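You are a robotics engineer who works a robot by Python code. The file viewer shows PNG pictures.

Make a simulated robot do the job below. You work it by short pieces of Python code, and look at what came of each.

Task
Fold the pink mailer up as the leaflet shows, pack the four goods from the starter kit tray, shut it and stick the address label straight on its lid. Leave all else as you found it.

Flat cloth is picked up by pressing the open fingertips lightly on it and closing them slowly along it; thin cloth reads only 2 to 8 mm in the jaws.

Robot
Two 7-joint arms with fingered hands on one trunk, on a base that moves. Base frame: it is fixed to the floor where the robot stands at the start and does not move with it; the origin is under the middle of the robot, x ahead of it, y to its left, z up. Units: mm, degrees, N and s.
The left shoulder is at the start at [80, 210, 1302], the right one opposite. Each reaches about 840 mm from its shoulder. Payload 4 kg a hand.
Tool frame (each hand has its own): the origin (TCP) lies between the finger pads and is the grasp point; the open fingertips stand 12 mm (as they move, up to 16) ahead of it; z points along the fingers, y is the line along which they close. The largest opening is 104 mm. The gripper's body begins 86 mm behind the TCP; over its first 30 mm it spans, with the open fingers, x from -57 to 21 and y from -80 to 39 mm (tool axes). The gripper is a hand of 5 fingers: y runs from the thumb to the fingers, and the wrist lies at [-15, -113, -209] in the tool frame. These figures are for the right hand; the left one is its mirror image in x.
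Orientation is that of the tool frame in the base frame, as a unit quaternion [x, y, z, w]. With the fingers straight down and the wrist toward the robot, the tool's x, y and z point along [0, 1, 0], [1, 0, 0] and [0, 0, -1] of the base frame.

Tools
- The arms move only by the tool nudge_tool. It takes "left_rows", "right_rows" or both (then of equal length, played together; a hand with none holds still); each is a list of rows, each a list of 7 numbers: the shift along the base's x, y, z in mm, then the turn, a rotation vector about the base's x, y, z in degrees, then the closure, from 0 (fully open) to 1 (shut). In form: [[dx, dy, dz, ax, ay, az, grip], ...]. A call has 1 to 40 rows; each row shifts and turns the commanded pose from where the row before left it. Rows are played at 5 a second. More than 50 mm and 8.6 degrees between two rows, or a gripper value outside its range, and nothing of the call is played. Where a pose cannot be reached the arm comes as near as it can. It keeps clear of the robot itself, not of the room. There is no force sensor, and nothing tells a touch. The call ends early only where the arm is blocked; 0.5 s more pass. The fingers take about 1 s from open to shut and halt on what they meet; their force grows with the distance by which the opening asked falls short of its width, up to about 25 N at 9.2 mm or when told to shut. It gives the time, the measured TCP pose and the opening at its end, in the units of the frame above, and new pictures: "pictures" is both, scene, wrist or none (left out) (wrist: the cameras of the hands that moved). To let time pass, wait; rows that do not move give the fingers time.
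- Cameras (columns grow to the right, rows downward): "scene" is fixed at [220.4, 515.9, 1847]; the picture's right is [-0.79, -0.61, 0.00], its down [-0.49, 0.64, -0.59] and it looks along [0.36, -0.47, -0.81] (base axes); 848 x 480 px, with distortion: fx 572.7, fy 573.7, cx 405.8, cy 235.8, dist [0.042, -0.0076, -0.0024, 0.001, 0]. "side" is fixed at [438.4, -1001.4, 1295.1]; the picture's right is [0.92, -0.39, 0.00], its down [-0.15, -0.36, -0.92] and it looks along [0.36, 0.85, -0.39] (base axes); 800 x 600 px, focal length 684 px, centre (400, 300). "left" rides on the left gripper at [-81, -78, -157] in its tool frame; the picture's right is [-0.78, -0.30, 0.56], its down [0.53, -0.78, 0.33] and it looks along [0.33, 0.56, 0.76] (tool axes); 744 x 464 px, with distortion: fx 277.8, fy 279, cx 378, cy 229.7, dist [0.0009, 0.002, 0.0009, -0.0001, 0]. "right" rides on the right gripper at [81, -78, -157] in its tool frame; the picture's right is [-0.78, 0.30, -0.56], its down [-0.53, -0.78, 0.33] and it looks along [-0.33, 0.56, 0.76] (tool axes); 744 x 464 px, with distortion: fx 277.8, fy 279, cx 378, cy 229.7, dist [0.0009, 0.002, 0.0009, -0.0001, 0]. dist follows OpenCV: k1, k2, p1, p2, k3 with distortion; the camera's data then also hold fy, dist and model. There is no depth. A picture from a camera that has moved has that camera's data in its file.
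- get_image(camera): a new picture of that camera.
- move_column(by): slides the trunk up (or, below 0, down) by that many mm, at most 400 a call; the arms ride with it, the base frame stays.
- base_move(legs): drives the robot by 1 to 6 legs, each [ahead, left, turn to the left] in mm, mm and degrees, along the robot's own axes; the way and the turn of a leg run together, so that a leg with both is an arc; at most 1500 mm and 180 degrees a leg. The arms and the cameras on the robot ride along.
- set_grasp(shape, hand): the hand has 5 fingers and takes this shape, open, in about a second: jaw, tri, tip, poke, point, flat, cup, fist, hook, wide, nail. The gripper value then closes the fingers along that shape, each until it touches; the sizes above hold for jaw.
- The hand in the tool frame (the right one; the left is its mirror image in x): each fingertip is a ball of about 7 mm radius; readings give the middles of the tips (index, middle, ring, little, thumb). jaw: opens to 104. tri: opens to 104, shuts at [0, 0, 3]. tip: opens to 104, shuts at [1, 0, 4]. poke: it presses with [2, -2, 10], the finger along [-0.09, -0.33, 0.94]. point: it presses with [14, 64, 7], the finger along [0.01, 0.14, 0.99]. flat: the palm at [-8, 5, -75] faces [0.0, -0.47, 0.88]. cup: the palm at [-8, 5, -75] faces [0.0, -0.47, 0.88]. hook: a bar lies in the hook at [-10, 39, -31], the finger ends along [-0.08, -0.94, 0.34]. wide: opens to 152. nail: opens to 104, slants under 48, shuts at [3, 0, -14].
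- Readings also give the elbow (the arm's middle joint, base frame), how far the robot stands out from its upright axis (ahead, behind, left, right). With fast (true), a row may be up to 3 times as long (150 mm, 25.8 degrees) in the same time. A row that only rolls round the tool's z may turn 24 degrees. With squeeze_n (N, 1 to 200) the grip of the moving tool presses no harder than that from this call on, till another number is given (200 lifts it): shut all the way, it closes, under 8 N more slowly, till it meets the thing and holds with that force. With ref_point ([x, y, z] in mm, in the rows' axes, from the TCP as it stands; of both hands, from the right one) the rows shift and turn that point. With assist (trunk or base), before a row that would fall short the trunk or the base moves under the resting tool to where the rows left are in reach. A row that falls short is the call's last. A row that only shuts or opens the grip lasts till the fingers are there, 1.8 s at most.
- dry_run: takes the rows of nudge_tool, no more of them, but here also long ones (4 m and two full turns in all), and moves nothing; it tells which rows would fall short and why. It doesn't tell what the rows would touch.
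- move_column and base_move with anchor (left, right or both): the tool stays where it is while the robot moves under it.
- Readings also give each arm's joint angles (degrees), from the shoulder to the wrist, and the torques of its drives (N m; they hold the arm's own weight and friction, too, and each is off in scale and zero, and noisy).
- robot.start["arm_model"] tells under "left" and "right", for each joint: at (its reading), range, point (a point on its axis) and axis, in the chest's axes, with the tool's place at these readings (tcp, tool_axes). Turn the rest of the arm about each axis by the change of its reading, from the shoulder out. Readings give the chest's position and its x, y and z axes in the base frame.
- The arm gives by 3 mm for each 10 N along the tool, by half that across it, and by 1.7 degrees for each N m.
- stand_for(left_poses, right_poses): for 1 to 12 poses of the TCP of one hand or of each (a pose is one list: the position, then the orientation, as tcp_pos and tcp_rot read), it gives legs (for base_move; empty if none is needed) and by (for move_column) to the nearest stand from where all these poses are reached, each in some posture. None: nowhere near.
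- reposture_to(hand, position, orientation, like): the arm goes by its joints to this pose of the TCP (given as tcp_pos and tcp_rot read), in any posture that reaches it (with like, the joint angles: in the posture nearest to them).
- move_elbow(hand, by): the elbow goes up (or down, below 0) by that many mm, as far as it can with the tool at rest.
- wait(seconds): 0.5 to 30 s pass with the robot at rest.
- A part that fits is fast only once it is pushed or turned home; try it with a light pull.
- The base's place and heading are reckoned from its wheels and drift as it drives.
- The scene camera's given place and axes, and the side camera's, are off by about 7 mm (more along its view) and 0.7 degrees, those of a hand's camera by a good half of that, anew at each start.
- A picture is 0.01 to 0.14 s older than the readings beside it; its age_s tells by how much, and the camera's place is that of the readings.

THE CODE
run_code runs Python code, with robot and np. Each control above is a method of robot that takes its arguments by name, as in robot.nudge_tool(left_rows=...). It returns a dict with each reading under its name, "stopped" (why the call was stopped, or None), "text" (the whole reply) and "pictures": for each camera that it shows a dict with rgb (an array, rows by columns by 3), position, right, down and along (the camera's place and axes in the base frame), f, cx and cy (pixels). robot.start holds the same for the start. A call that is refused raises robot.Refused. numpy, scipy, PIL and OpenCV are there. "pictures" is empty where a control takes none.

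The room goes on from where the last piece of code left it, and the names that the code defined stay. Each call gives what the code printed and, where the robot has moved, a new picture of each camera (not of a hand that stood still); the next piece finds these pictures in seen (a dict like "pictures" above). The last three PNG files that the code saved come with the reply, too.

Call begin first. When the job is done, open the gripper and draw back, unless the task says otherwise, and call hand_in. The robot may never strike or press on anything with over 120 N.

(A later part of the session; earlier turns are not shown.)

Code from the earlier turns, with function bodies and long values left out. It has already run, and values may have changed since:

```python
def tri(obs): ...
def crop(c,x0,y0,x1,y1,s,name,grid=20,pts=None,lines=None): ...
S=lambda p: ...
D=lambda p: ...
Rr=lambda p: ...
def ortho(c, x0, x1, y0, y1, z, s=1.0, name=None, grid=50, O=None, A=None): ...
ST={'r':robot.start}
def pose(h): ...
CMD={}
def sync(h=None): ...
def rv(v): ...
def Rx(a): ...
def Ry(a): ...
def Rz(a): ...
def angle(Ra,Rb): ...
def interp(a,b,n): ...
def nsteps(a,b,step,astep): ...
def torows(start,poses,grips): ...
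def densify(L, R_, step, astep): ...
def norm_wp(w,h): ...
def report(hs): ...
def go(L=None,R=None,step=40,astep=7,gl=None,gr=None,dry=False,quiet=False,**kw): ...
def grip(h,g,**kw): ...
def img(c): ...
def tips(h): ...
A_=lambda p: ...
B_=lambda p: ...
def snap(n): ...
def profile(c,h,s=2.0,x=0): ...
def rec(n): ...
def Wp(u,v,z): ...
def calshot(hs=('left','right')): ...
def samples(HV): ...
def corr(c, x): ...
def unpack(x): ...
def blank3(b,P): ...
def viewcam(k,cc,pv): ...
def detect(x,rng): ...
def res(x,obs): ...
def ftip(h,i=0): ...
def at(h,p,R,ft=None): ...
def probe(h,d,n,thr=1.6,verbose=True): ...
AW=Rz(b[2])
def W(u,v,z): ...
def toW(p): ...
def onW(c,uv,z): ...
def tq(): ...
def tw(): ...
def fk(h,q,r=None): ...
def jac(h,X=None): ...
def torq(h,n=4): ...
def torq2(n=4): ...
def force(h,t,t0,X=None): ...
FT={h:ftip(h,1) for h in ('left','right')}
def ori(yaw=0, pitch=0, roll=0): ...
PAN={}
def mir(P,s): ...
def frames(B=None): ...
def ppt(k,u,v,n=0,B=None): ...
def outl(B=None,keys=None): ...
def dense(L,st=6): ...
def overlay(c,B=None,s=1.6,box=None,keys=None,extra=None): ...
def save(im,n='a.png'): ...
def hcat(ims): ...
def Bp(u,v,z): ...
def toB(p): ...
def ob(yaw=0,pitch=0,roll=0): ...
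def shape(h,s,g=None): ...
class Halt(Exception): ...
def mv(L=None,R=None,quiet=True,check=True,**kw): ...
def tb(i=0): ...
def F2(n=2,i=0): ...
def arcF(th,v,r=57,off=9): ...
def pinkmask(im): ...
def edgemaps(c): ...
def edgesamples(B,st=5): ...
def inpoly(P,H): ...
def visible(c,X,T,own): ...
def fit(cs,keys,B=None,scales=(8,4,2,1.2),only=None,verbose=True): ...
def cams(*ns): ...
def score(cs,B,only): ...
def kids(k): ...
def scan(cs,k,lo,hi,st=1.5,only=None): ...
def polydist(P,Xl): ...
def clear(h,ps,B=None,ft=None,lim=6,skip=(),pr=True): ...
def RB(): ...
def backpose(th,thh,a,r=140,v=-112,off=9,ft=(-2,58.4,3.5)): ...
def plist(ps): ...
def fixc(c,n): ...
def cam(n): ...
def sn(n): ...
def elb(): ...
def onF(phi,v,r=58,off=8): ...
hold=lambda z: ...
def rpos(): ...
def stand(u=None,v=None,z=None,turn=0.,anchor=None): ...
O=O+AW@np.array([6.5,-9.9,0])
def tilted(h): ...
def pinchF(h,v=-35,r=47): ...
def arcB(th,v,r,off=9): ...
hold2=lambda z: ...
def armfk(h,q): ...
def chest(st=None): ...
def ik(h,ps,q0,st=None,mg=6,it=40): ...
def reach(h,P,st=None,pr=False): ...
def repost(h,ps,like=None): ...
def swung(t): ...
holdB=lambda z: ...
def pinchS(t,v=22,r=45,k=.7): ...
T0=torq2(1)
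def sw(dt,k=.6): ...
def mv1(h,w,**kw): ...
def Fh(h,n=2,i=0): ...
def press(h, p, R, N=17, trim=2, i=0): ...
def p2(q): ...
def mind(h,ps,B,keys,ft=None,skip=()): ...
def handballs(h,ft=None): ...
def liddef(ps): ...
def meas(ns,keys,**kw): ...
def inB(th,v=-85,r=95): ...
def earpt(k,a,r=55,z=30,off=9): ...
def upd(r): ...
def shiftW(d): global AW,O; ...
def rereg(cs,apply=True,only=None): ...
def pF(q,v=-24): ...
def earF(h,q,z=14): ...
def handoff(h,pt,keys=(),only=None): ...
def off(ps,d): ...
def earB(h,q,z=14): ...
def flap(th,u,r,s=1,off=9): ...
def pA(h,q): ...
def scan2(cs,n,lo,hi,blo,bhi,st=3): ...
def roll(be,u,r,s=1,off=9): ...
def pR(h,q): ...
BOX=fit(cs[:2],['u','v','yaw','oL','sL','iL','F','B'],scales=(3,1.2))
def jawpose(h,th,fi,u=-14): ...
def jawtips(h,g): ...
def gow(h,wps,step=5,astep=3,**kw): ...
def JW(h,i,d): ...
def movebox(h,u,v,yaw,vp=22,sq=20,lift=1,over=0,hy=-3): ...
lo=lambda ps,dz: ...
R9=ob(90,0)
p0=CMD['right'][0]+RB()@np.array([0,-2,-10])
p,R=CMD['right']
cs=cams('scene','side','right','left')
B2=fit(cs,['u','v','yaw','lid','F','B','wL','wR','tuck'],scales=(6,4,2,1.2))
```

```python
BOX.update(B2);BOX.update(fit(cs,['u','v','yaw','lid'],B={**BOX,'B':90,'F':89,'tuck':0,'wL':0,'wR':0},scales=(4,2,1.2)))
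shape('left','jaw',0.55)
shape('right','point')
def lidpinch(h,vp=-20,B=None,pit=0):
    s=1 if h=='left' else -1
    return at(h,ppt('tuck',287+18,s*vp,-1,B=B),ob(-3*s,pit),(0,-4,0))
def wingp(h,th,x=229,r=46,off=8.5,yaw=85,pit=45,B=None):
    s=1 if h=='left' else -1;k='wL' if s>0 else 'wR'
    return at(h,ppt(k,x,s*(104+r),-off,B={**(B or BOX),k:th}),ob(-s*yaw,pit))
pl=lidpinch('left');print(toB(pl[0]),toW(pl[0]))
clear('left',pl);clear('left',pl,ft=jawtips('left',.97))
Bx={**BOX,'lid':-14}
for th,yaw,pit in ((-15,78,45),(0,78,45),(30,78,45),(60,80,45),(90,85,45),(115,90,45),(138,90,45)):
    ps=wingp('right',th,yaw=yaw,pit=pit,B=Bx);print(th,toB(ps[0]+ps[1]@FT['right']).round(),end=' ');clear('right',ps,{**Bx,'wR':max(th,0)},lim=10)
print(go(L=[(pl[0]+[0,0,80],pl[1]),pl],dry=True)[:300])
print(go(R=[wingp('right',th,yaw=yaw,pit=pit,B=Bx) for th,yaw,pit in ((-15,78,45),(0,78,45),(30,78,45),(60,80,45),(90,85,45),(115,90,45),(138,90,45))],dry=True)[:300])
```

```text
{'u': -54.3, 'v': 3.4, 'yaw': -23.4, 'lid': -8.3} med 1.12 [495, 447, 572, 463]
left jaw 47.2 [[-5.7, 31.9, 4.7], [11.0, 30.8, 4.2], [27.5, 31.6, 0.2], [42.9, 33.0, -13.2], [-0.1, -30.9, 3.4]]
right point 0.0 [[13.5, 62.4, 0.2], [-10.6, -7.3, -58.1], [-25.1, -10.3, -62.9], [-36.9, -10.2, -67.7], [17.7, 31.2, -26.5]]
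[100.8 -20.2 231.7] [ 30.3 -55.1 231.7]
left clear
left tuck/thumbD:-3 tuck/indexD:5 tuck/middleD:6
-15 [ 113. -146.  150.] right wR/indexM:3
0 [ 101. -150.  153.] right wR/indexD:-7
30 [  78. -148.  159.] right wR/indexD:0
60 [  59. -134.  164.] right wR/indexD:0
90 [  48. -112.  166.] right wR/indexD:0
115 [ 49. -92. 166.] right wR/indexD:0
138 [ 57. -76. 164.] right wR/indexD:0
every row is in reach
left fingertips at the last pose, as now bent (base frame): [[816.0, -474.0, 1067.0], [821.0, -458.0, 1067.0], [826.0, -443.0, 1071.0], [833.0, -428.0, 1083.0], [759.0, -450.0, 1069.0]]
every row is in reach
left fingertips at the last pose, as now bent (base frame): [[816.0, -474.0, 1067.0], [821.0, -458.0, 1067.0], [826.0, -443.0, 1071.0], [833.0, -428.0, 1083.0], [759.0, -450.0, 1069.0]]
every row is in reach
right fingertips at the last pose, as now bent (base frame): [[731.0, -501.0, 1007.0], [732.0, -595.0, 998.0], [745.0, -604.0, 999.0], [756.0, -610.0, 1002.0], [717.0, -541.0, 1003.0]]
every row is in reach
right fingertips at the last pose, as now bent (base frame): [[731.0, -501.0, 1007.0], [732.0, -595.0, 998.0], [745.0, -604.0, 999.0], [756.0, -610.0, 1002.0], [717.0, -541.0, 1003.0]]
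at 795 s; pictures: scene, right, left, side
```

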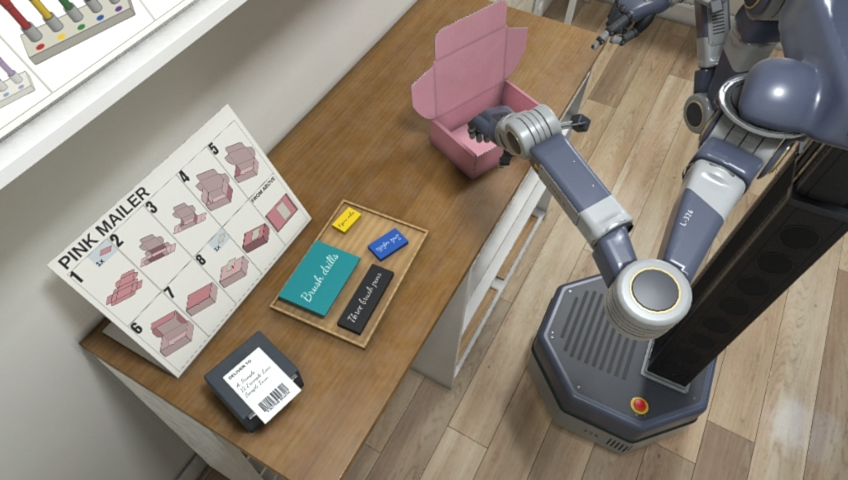

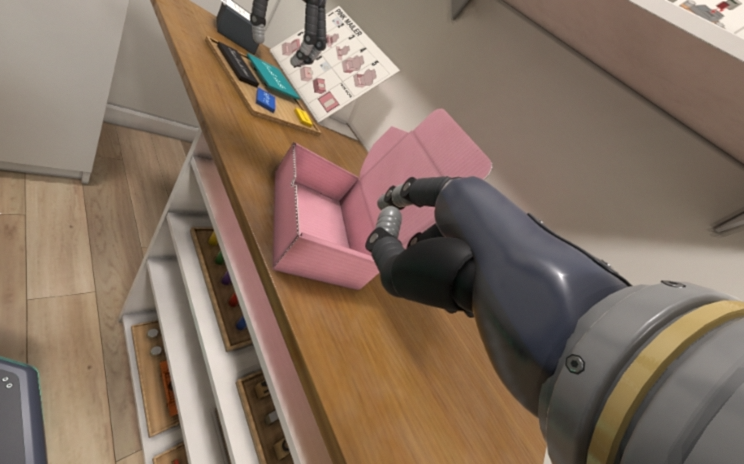

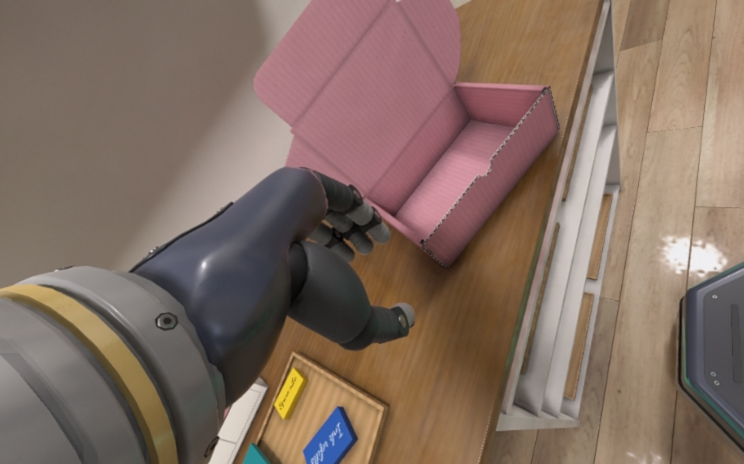

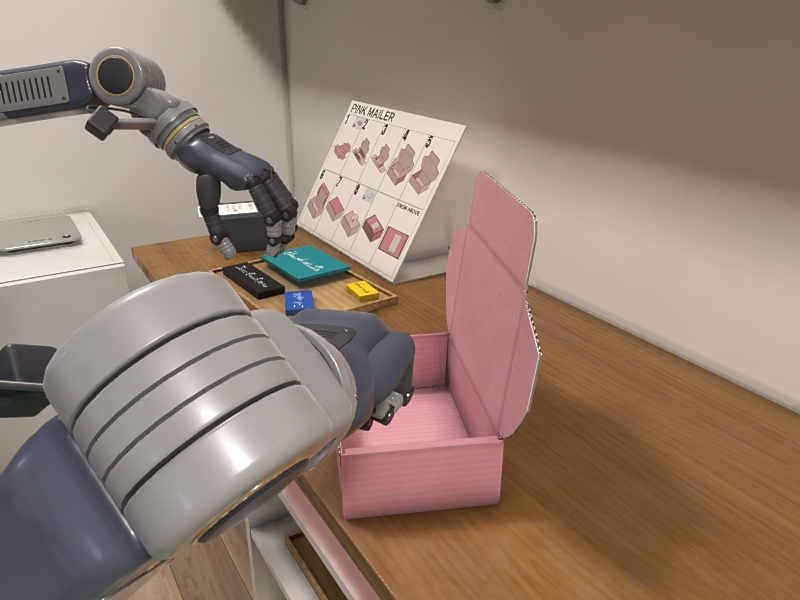

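```python
mv1('left',[(Bp(-50,60,315),pl[1]),(pl[0]+[0,0,85],pl[1])],step=30,astep=6)
dl=handoff('left',(72,0),keys=['lid','tuck'])
elb()
c=cam('left');save(overlay(c,s=1.5),'a.png')
```

```text
{'u': -45.9, 'v': -7.4, 'yaw': -23.7, 'z': 6.5, 'lid': -5.4, 'tuck': -0.9} med 0.78 [440]
offset left [11.9 -7.1  5.5]
elbows W [-221.2  259.7  466.5] [-486.7 -223.4   99.5] q [  3. 103. -84.  58.  81. -70.  30.] [  66.    7.  -17.  131.   74. -112.  -47.]
at 799 s; pictures: scene, left, side, a.png
```

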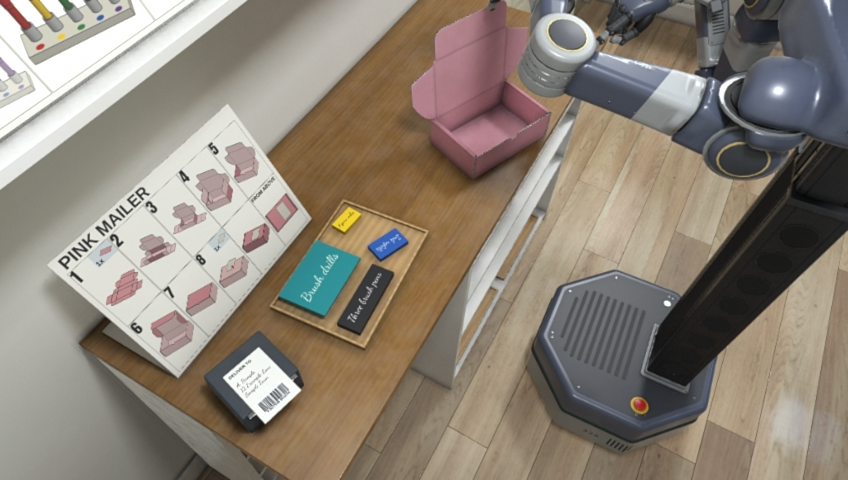

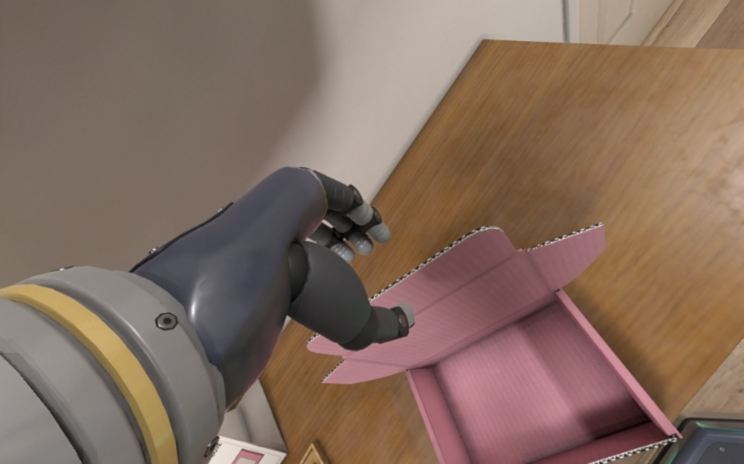

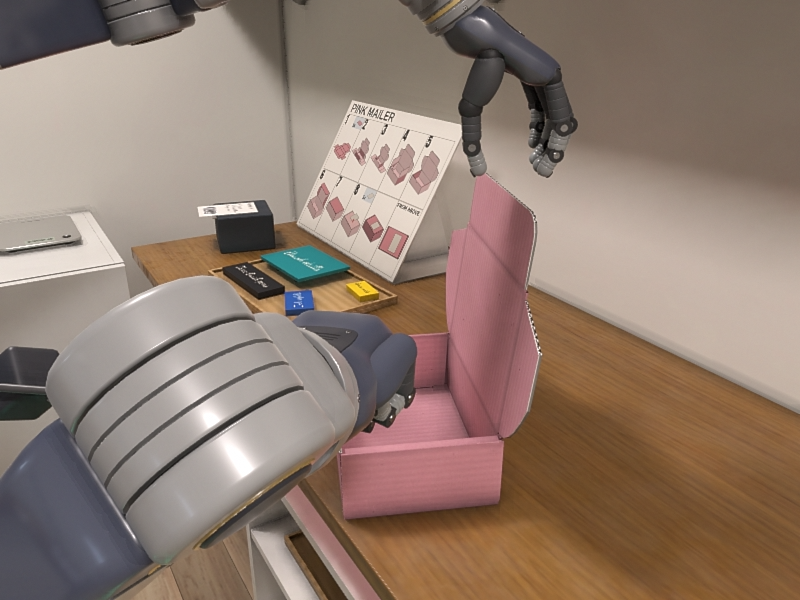

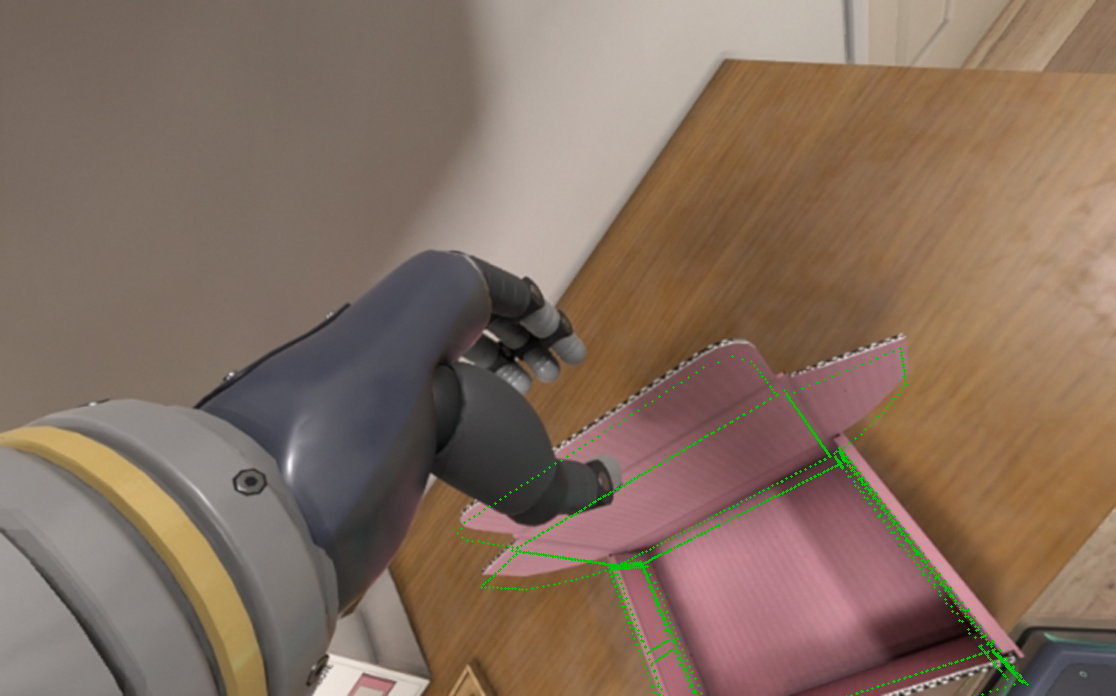

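```python
d=RB()@np.array([4,0,0])
mv1('left',(pl[0]+d,pl[1]),step=15)
grip('left',1,squeeze_n=20)
T0['left']=torq('left',2)
mv1('left',(pl[0]+d+[0,0,-3],pl[1]),step=2)
mv1('left',(pl[0]+d+RB()@np.array([10,0,-6]),pl[1]),step=3)
print(Fh('left'))
cs=cams('scene','side','right')
B2=fit(cs,['u','v','yaw','lid','tuck'],B={**BOX,'lid':-13},scales=(4,2,1.2));BOX.update(B2)
w0=wingp('right',-22,r=50,yaw=78)
mv1('right',[(w0[0]+RB()@np.array([-20,-70,10]),w0[1]),(w0[0]+RB()@np.array([0,-45,0]),w0[1])],step=30,astep=6)
elb()
c=cam('right');B4=fit([c],['u','v','yaw','z','wR'],scales=(8,4,2,1.2));dR=ppt('lid',229,-104,B=B4)-ppt('lid',229,-104);print(dR@RB())
save(overlay(c,B4,s=1.5),'a.png')
```

```text
left width 0.0 [[-5.3, 6.1, 4.2], [11.6, 3.1, 2.6], [28.0, 2.4, 0.6], [43.8, 2.7, -12.0], [-1.2, -7.0, 2.5]]
[-0.7 -0.3 -6.4]
{'u': -49.6, 'v': -10.0, 'yaw': -16.9, 'lid': -10.5, 'tuck': 0.2} med 1.06 [530, 461, 519]
elbows W [-213.2  256.9  419.6] [-366.2 -334.9  156.7] q [  2.  94. -88.  59.  74. -62.  32.] [ 46.  40. -18.  52.  93. -91. -90.]
{'u': -49.5, 'v': -13.1, 'yaw': -18.0, 'z': 4.0, 'wR': 5.4} med 0.91 [501]
[-1.  -4.6  3. ]
at 809 s; pictures: scene, right, left, side, a.png
```

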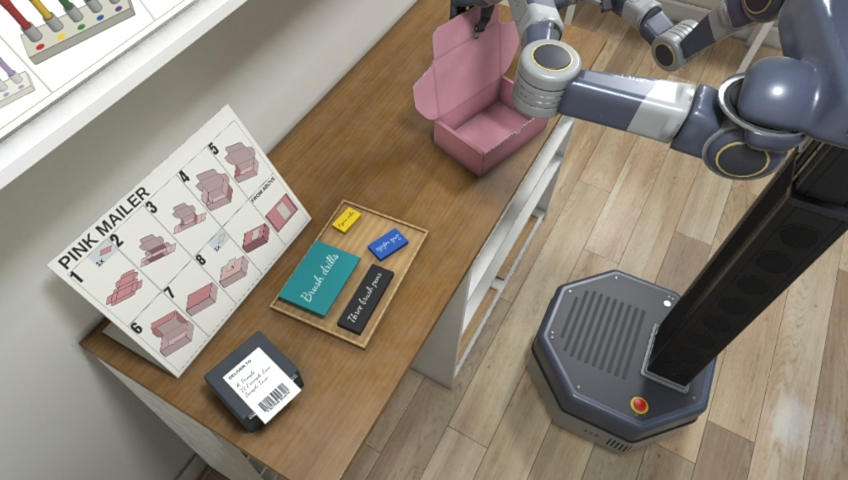

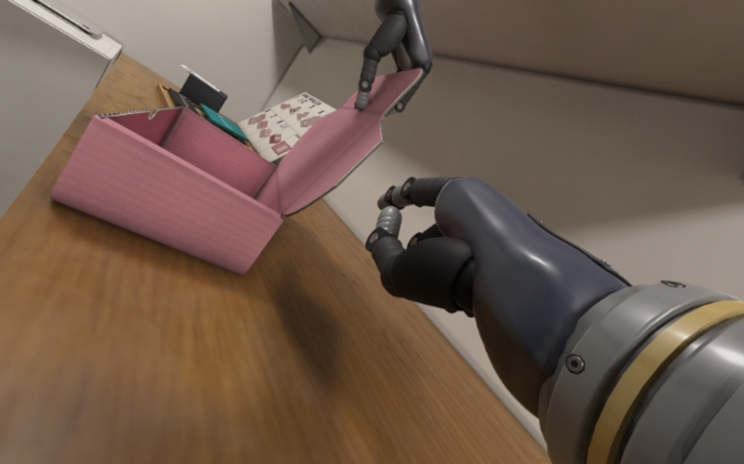

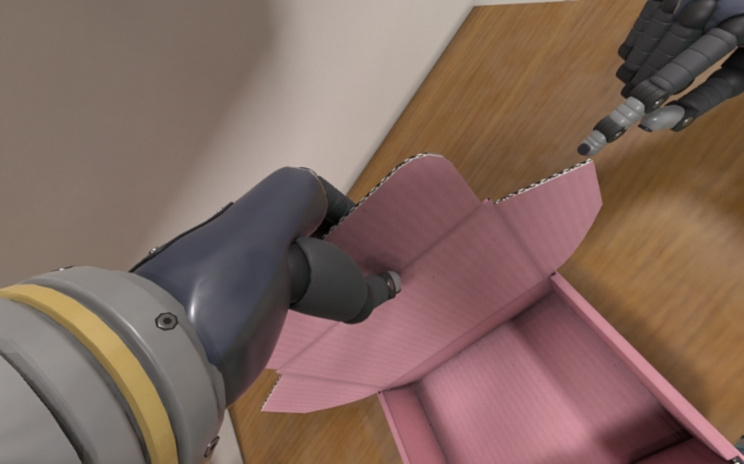

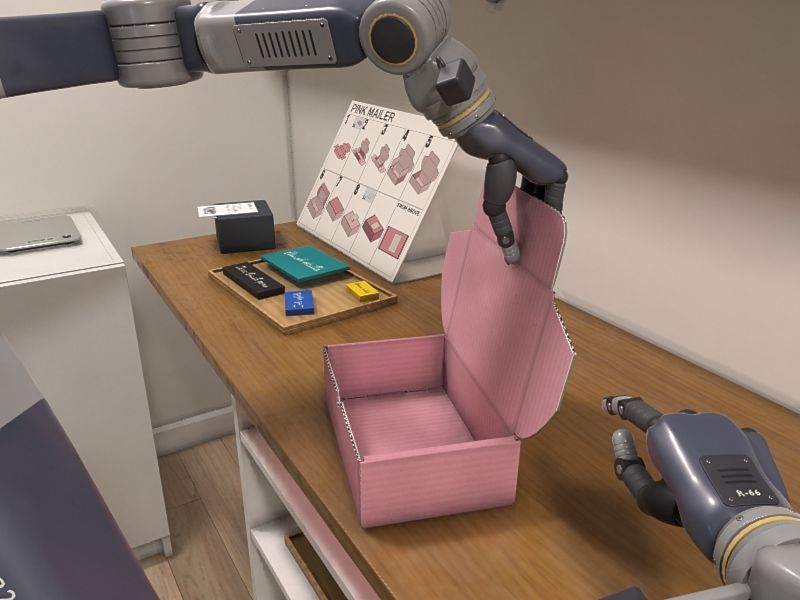

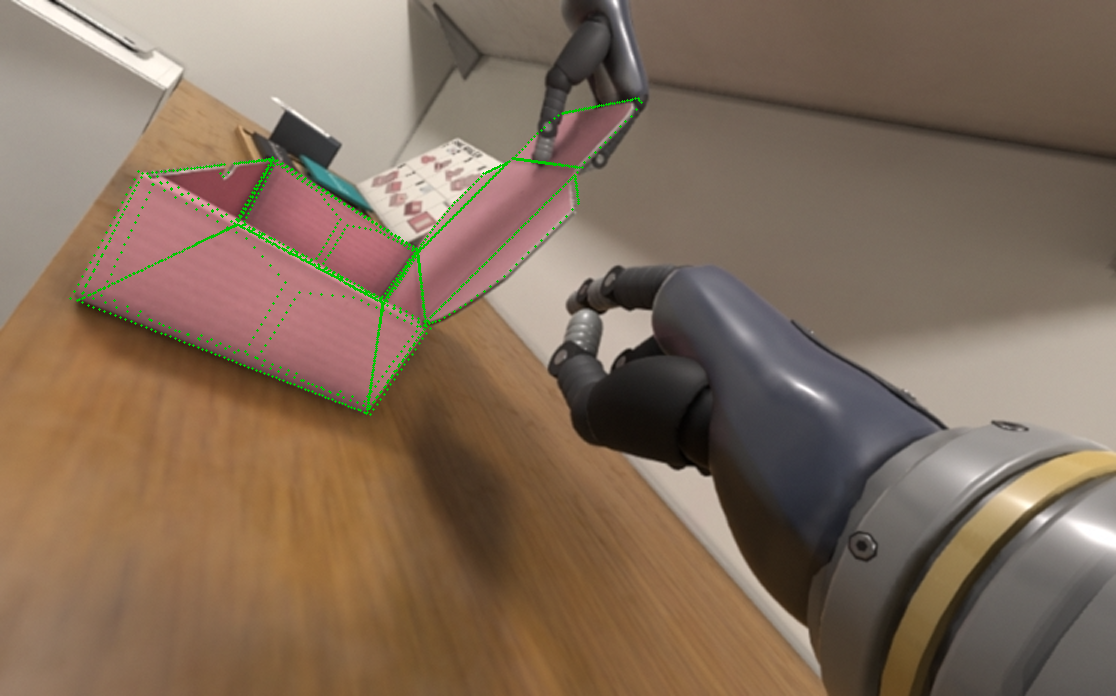

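```python
dR=RB()@np.array([-1,-3,0])
WP=lambda h,th,d,r=44,**k: off(wingp(h,th,r=r,yaw=np.interp(th,[0,60,90,115],[78,80,85,90]),**k),d)
mv1('right',WP('right',-22,dR),step=12)
mv1('right',[WP('right',t,dR) for t in (-5,10,25,40,55,65)],step=6,astep=3)
print(Fh('left'))
cs=cams('scene','side','right','left')
B2=fit(cs[:3],['u','v','yaw','lid','tuck','wR'],B={**BOX,'wR':62},scales=(6,4,2,1.2))
save(hcat([overlay(cs[3],B2,s=2,box=(350,100,744,464)),overlay(cs[1],B2,s=2,box=(300,150,700,560))]),'a.png')
```

```text
[ 1.5 -2.9 -1.9]
{'u': -53.2, 'v': 18.9, 'yaw': -28.3, 'lid': -16.7, 'tuck': 7.5, 'wR': 15.8} med 1.42 [536, 564, 547]
at 815 s; pictures: scene, right, side, a.png
```

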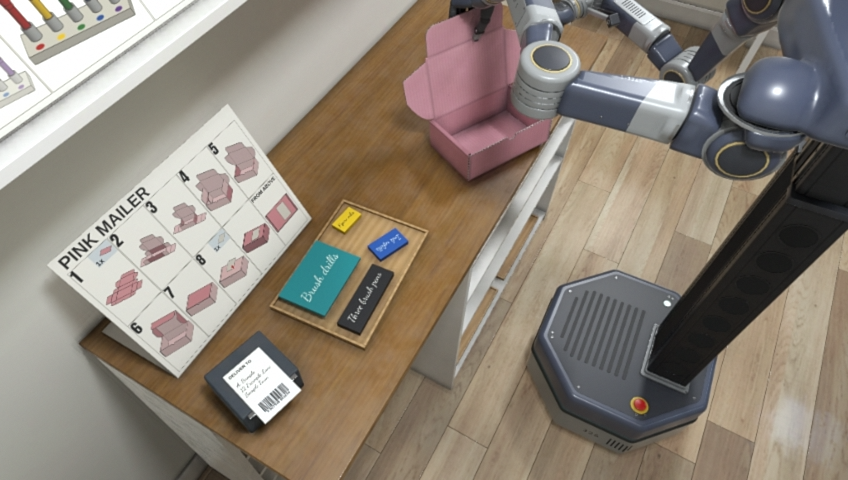

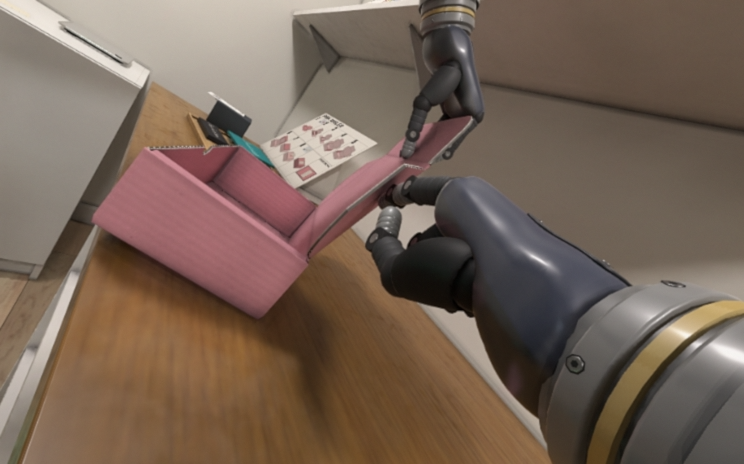

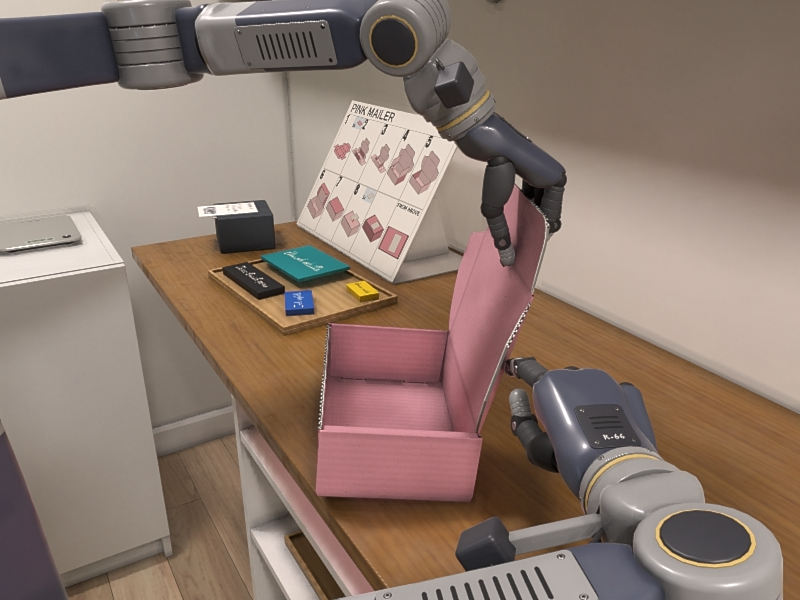

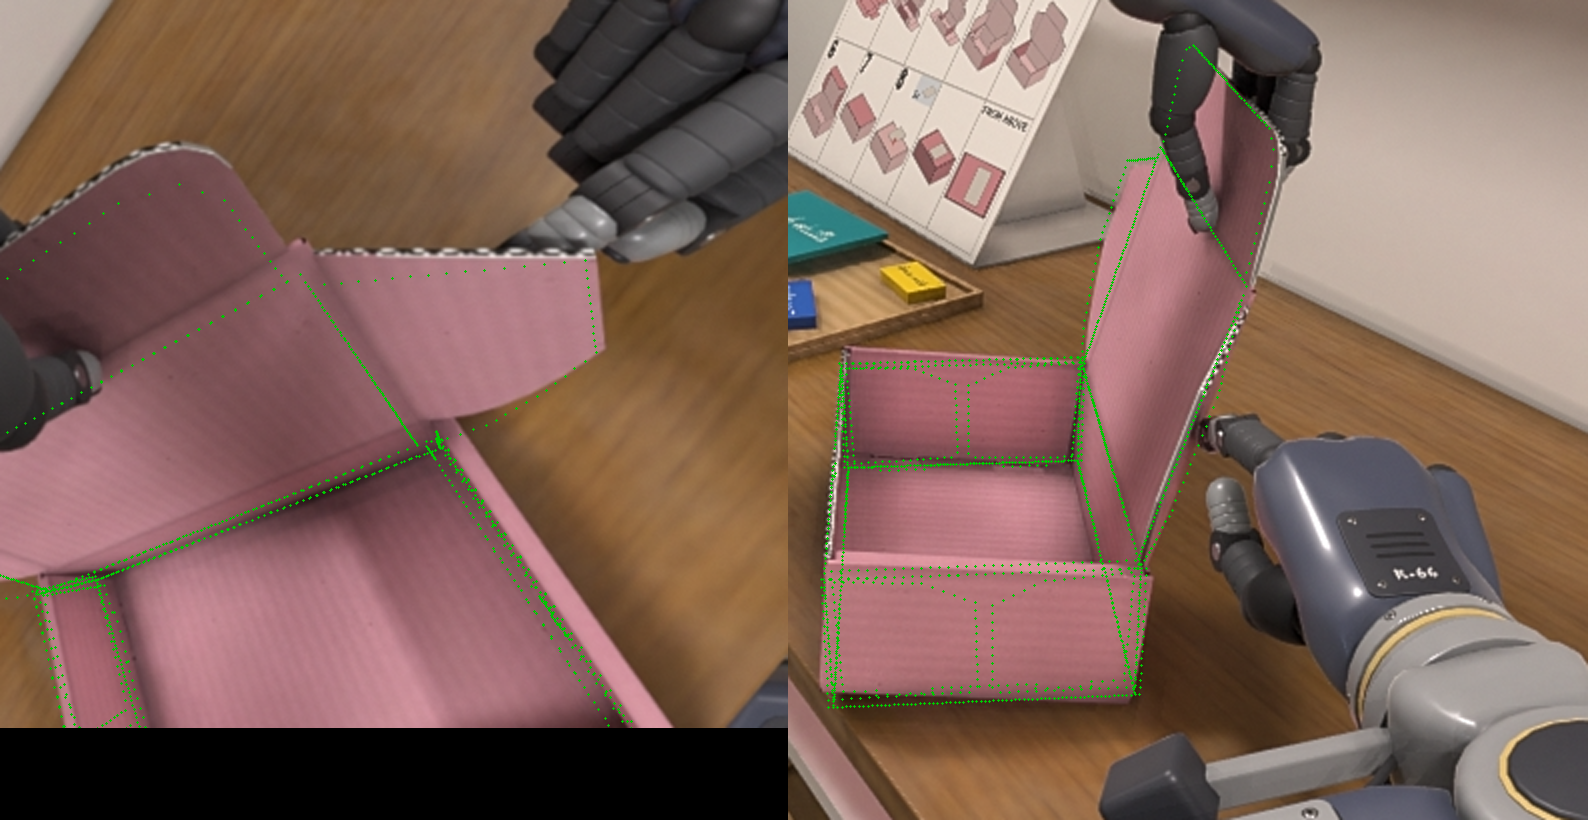

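```python
p,R=CMD['right']
mv1('right',[(p+RB()@np.array([25,-20,0]),R),(p+RB()@np.array([35,-75,0]),R)],step=8)
p,R=CMD['left']
mv1('left',[(p+AW@np.array([0,0,3]),R),(p+AW@np.array([22,0,3]),R),(p+AW@np.array([22,0,0]),R)],step=5)
grip('left',.55)
mv1('left',(CMD['left'][0]+[0,0,90],None),step=20)
cs=cams('scene','side','right','left')
B2=fit(cs[:3],['u','v','yaw','lid','tuck','wR','wL'],B={**B2,'u':-35,'wR':8},scales=(12,6,4,2,1.2))
save(hcat([overlay(cs[0],B2,s=3,box=(380,0,620,220)),overlay(cs[1],B2,s=1.5,box=(250,150,700,600))]),'b.png')
```

```text
left width 46.1 [[-6.0, 31.2, 3.6], [10.7, 31.5, 3.6], [28.1, 31.4, 1.2], [43.0, 33.3, -12.3], [-0.1, -30.5, 2.7]]
{'u': -42.9, 'v': -13.5, 'yaw': -14.4, 'lid': -8.9, 'tuck': 3.3, 'wR': 9.0, 'wL': 0.3} med 0.89 [591, 610, 566]
at 823 s; pictures: scene, right, left, side, b.png
```

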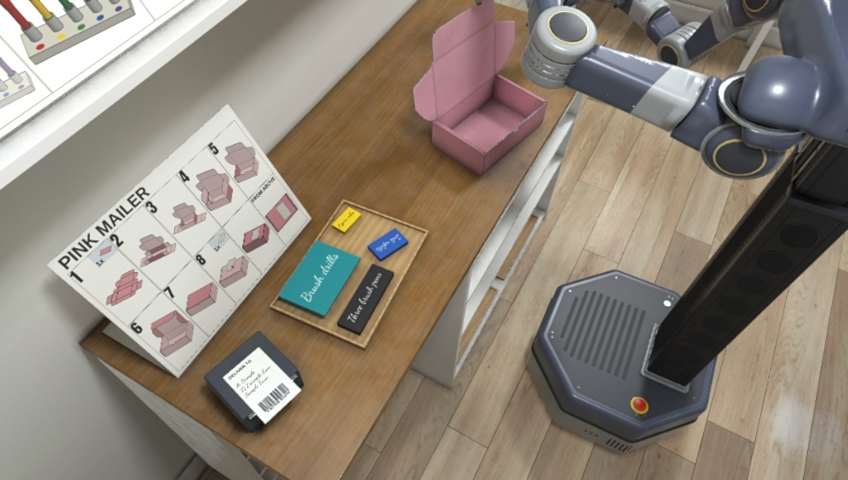

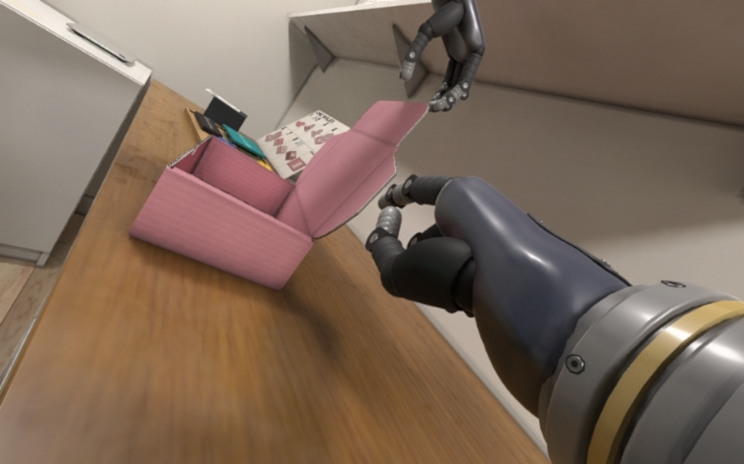

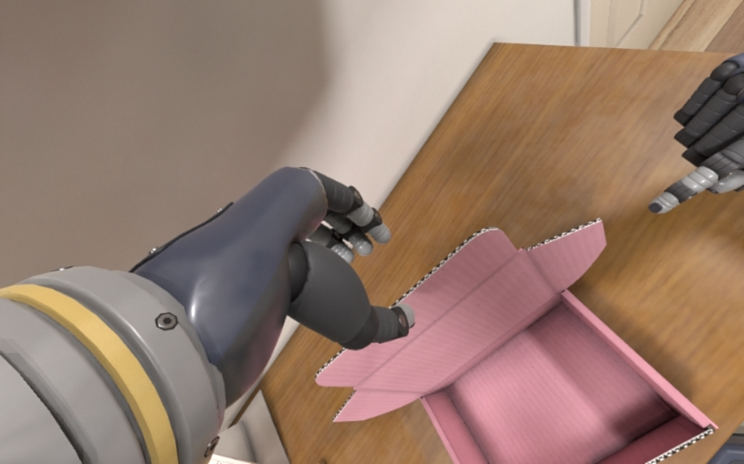

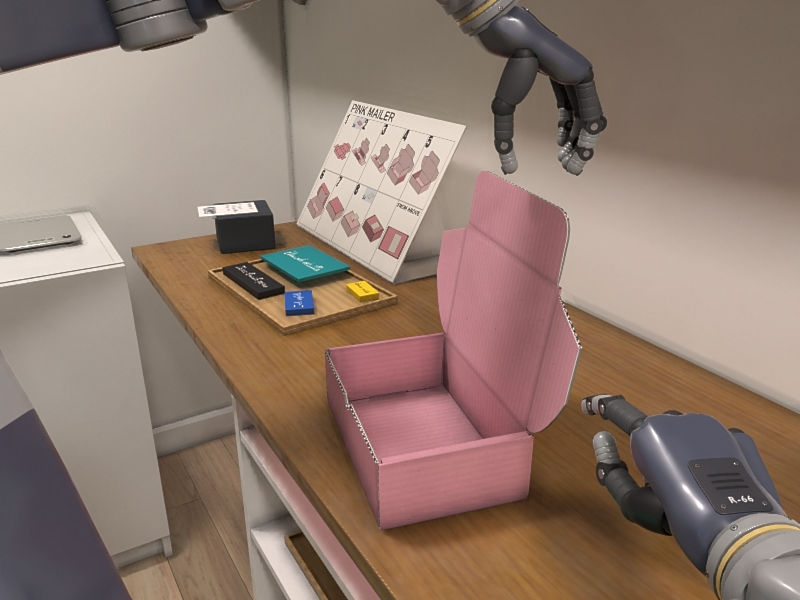

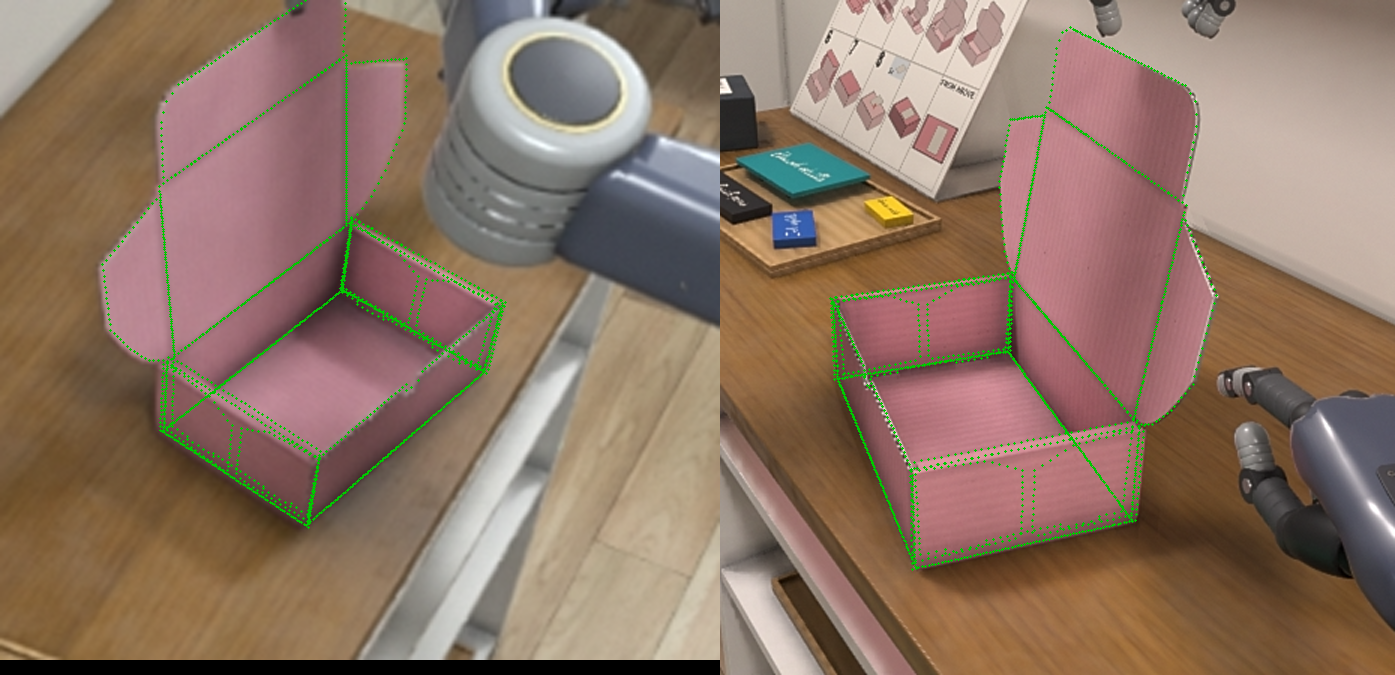

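```python
BOX.update(B2)
mv1('left',(Bp(-40,60,300),ob(-30,0)),step=30,astep=6)
shape('left','point')
X,r,nm=handballs('left')
def lidgap(ps,lid,h='left'):
    X,r,nm=handballs(h);Xw=X@ps[1].T+ps[0];T=frames({**BOX,'lid':lid});out=[]
    for k in ('lid','tuck','B','iL','iR','F'):
        R,t=T[k];d=polydist(PAN[k][3],(Xw-t)@R)-r;i=d.argmin();out.append('%s %s %.0f z%.0f'%(k,nm[i],d[i],toB(Xw[i])[2]))
    return ' | '.join(out)
for (u,v,y,p_,ro) in ((0,15,-62,-12,0),(20,15,-62,-12,0),(20,15,-62,-12,-10),(20,15,-62,-20,-10),(20,10,-62,-20,-15),(25,10,-50,-25,-10),(35,10,-40,-25,-10),(15,10,-70,-15,-15)):
    ps=at('left',Bp(u,v,8),ob(y,p_,ro));print((u,v,y,p_,ro),lidgap(ps,-5), reach('left',[ps]).round())
```

```text
left point 0.0 [[-13.4, 63.2, -0.3], [9.2, -8.4, -58.0], [23.6, -9.7, -63.5], [37.7, -10.0, -65.8], [-18.4, 29.9, -27.6]]
(0, 15, -62, -12, 0) lid littleP 24 z105 | tuck wrist 71 z201 | B littleP 28 z81 | iL littleM 8 z70 | iR indexM 109 z27 | F thumbP 27 z72 0.0
(20, 15, -62, -12, 0) lid littleP 4 z105 | tuck wrist 52 z201 | B littleP 8 z72 | iL littleM 8 z70 | iR indexM 109 z27 | F thumbP 47 z72 0.0
(20, 15, -62, -12, -10) lid littleP -11 z93 | tuck wrist 34 z193 | B littleP -4 z77 | iL littleD 3 z71 | iR indexM 110 z27 | F thumbP 56 z72 0.0
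(20, 15, -62, -20, -10) lid palm -15 z96 | tuck wrist 7 z231 | B littleP -9 z73 | iL littleM 11 z67 | iR indexM 108 z26 | F thumbP 63 z81 0.0
(20, 10, -62, -20, -15) lid palm -20 z103 | tuck wrist -5 z224 | B littleP -9 z59 | iL littleD 14 z73 | iR indexM 104 z26 | F thumbP 68 z80 0.0
(25, 10, -50, -25, -10) lid palm -15 z97 | tuck wrist 4 z263 | B littleP -7 z74 | iL littleM 15 z71 | iR indexP 103 z52 | F thumbP 62 z86 0.0
(35, 10, -40, -25, -10) lid palm -16 z97 | tuck wrist 12 z263 | B littleP -7 z74 | iL littleM 12 z71 | iR indexM 105 z25 | F thumbP 64 z86 0.0
(15, 10, -70, -15, -15) lid palm -19 z100 | tuck wrist 3 z216 | B littleP -9 z57 | iL littleD 14 z74 | iR indexM 104 z26 | F thumbP 68 z74 3.0
at 828 s; pictures: scene, left, side
```

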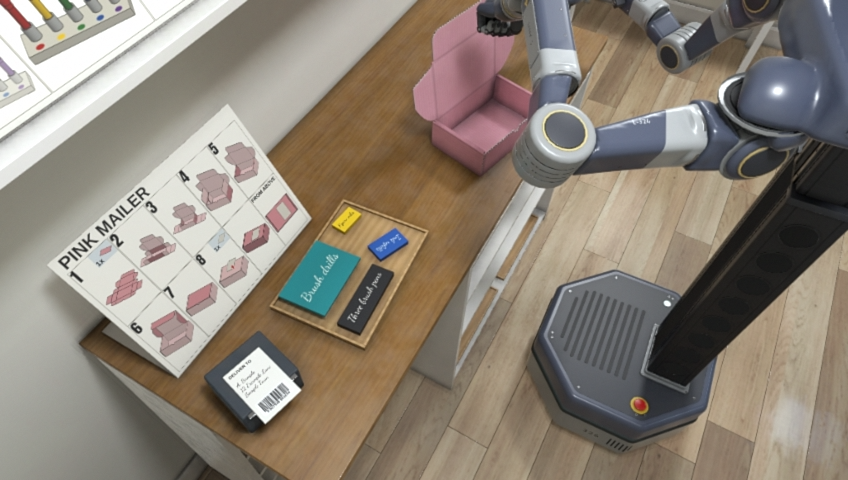

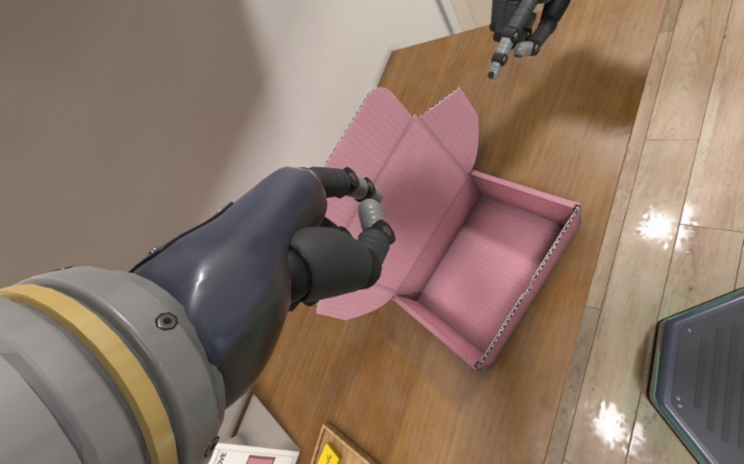

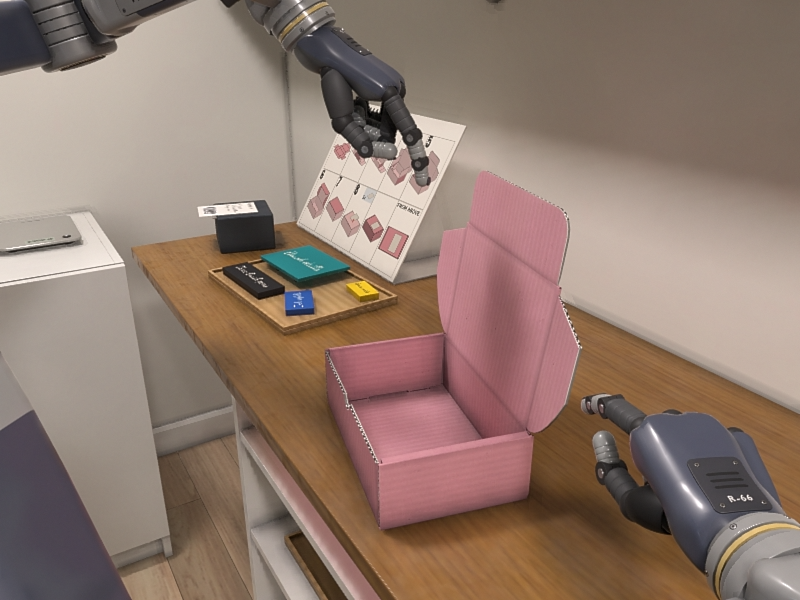

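```python
def gaps(ps,lid,h='left'):
    X,r,nm=handballs(h);Xw=X@ps[1].T+ps[0];T=frames({**BOX,'lid':lid});zz=((Xw-O)@AW)[:,2];G={}
    for k in ('lid','tuck','B','iL','iR','F'):
        R,t=T[k];G[k]=polydist(PAN[k][3],(Xw-t)@R)-r
    top=np.minimum(G['lid'],G['tuck']);hi=zz>170
    return top[hi].min(),zz[hi][top[hi].argmin()],min(top[~hi].min(),G['B'].min(),G['iL'].min(),G['iR'].min(),G['F'].min())
res=[]
for y in (-40,-50,-62,-72):
  for p_ in (-10,-15,-20,-25):
    for ro in (-10,-15,-20,-25,-30):
      for u in range(-30,31,5):
        ps=at('left',Bp(u,0,8),ob(y,p_,ro));g=gaps(ps,-6)
        if abs(g[0])<3 and g[2]>3: res.append((round(reach('left',[ps])),u,y,p_,ro,np.round(g).tolist()))
for x in sorted(res)[:25]: print(x)
print([(n,np.round(x).tolist(),rr) for x,rr,n in zip(X,r,nm) if n.startswith('wr') or n.startswith('cam')])
```

```text
(0, -30, -72, -25, -15, [2.0, 255.0, 16.0])
(0, -30, -72, -20, -20, [-2.0, 239.0, 9.0])
(0, -25, -72, -25, -15, [-3.0, 255.0, 11.0])
(0, -25, -62, -25, -20, [-0.0, 246.0, 10.0])
(0, -15, -72, -20, -15, [-0.0, 248.0, 3.0])
(5, -30, -72, -15, -25, [2.0, 176.0, 4.0])
[('wrist', [15.0, -70.0, -145.0], np.float64(42.0)), ('wrist', [15.0, -84.0, -166.0], np.float64(44.0)), ('wrist', [15.0, -99.0, -188.0], np.float64(46.0)), ('wrist', [15.0, -113.0, -209.0], np.float64(48.0)), ('cam', [-20.0, -90.0, -170.0], np.float64(10.0)), ('cam', [-35.0, -88.0, -168.0], np.float64(10.0)), ('cam', [-50.0, -85.0, -166.0], np.float64(10.0)), ('cam', [-66.0, -82.0, -164.0], np.float64(10.0)), ('cam', [-81.0, -80.0, -162.0], np.float64(10.0)), ('cam', [-84.0, -84.0, -166.0], np.float64(24.0))]
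at 828 s; pictures: none, as the robot has not moved
```

```python
LH2=ob(-66,-23,-18);ph=Bp(-27,0,6)
ps=at('left',ph,LH2);print(gaps(ps,-9),reach('left',[ps],pr=True))
pre=at('left',Bp(-45,0,110),ob(-66,-18,-10));print(gaps(pre,-9))
pre2=at('left',Bp(-33,0,45),LH2);print(gaps(pre2,-9))
mv1('left',[at('left',Bp(-60,10,200),ob(-55,-10,-5)),pre,pre2],step=20,astep=5)
elb()
cs=cams('scene','side','right','left')
B2=fit(cs[:3],['u','v','yaw','lid','tuck','wR','wL'],scales=(4,2,1.2))
```

```text
left pen 0 [  1.  70. -76.  32.  90. -86. -53.] [-229.  248.  291.]
(np.float64(13.814054057803766), np.float64(245.40800019200378), np.float64(13.308289444709349)) 0.3744738268772652
(np.float64(63.01599313300542), np.float64(197.1500677381523), np.float64(40.694739880789946))
(np.float64(24.89447048921508), np.float64(284.4080001920038), np.float64(25.335363624849123))
elbows W [-224.1  270.9  323.8] [-381.9 -338.5  150.5] q [  6.  76. -87.  41. 101. -85. -48.] [ 50.  39. -19.  56.  94. -96. -88.]
{'u': -42.7, 'v': -14.3, 'yaw': -14.4, 'lid': -8.6, 'tuck': 2.8, 'wR': 9.3, 'wL': 0.3} med 0.95 [414, 581, 558]
at 831 s; pictures: scene, left, side
```

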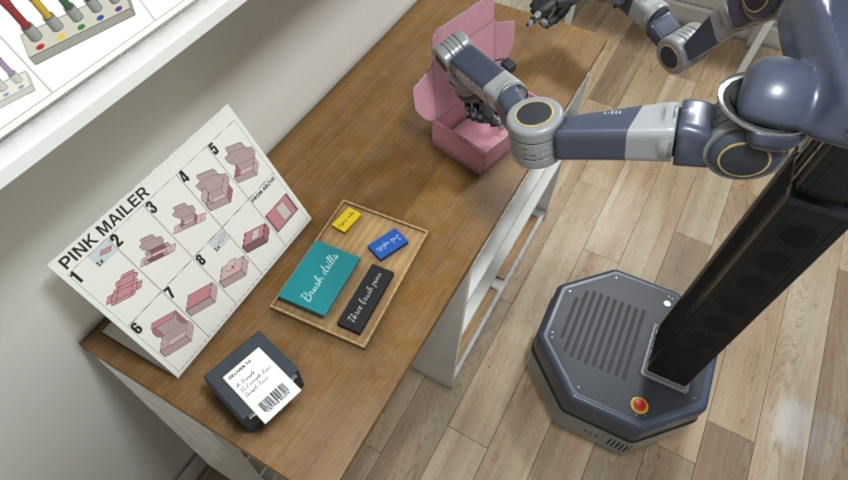

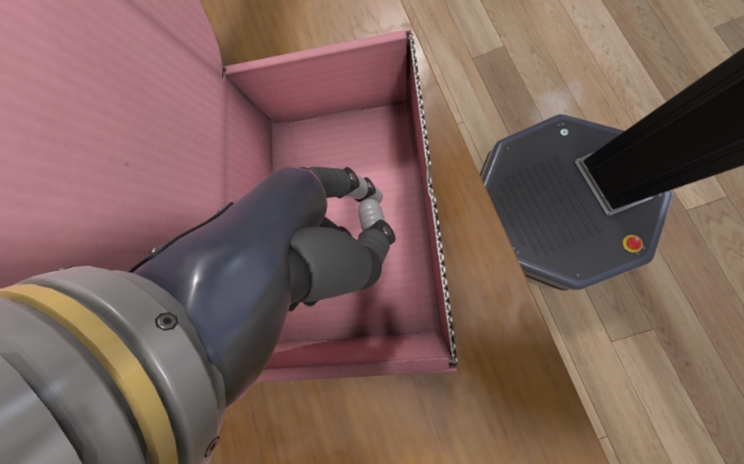

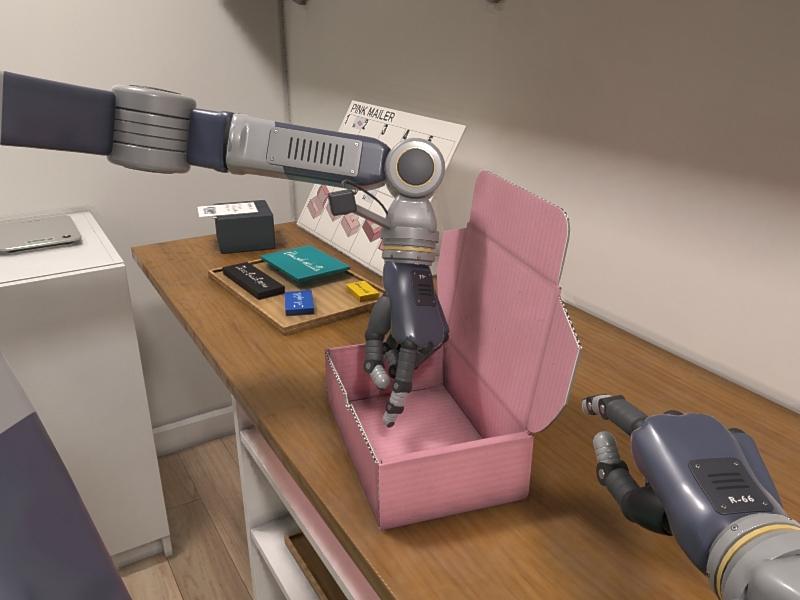

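```python
BOX.update(B2)
LH2=ob(-66,-24,-24);ph=Bp(-28,0,6)
print(gaps(at('left',ph,LH2),-9),reach('left',[at('left',ph,LH2)],pr=True))
press('left',ph,LH2,N=17)
cs=cams('scene','side','right')
BOX.update(fit(cs,['u','v','yaw','lid','tuck','wR'],scales=(4,2,1.2)))
mv1('right',WP('right',-20,dR,x=212,r=75),step=12)
mv1('right',WP('right',-15,dR,x=212),step=8)
mv1('right',[WP('right',t,dR,x=212) for t in (0,15,30,45)],step=6,astep=3)
print(Fh('left'))
cs=cams('scene','side','right','left')
B2=fit(cs[:3],['u','v','yaw','lid','tuck','wR'],B={**BOX,'wR':40},scales=(6,4,2,1.2))
save(hcat([overlay(cs[2],B2,s=2,box=(150,50,550,400)),overlay(cs[1],B2,s=2,box=(300,150,700,560))]),'a.png')
```

```text
left pen 3 [ -7.  69. -54.  18.  73. -94. -60.] [-231.  205.  277.]
(np.float64(-6.00700272264352), np.float64(234.09351723475265), np.float64(5.120694618669091)) 2.6130915832573383
press left [  0.6  -1.7 -15.8] [-26.8   0.4  10.3]
{'u': -43.1, 'v': -14.3, 'yaw': -14.4, 'lid': -8.6, 'tuck': 4.1, 'wR': 9.9} med 1.05 [411, 557, 542]
[  0.1   1.  -15.1]
{'u': -44.4, 'v': -13.2, 'yaw': -15.4, 'lid': -6.7, 'tuck': 5.4, 'wR': 41.3} med 1.04 [438, 583, 562]
at 845 s; pictures: scene, right, left, side, a.png
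```

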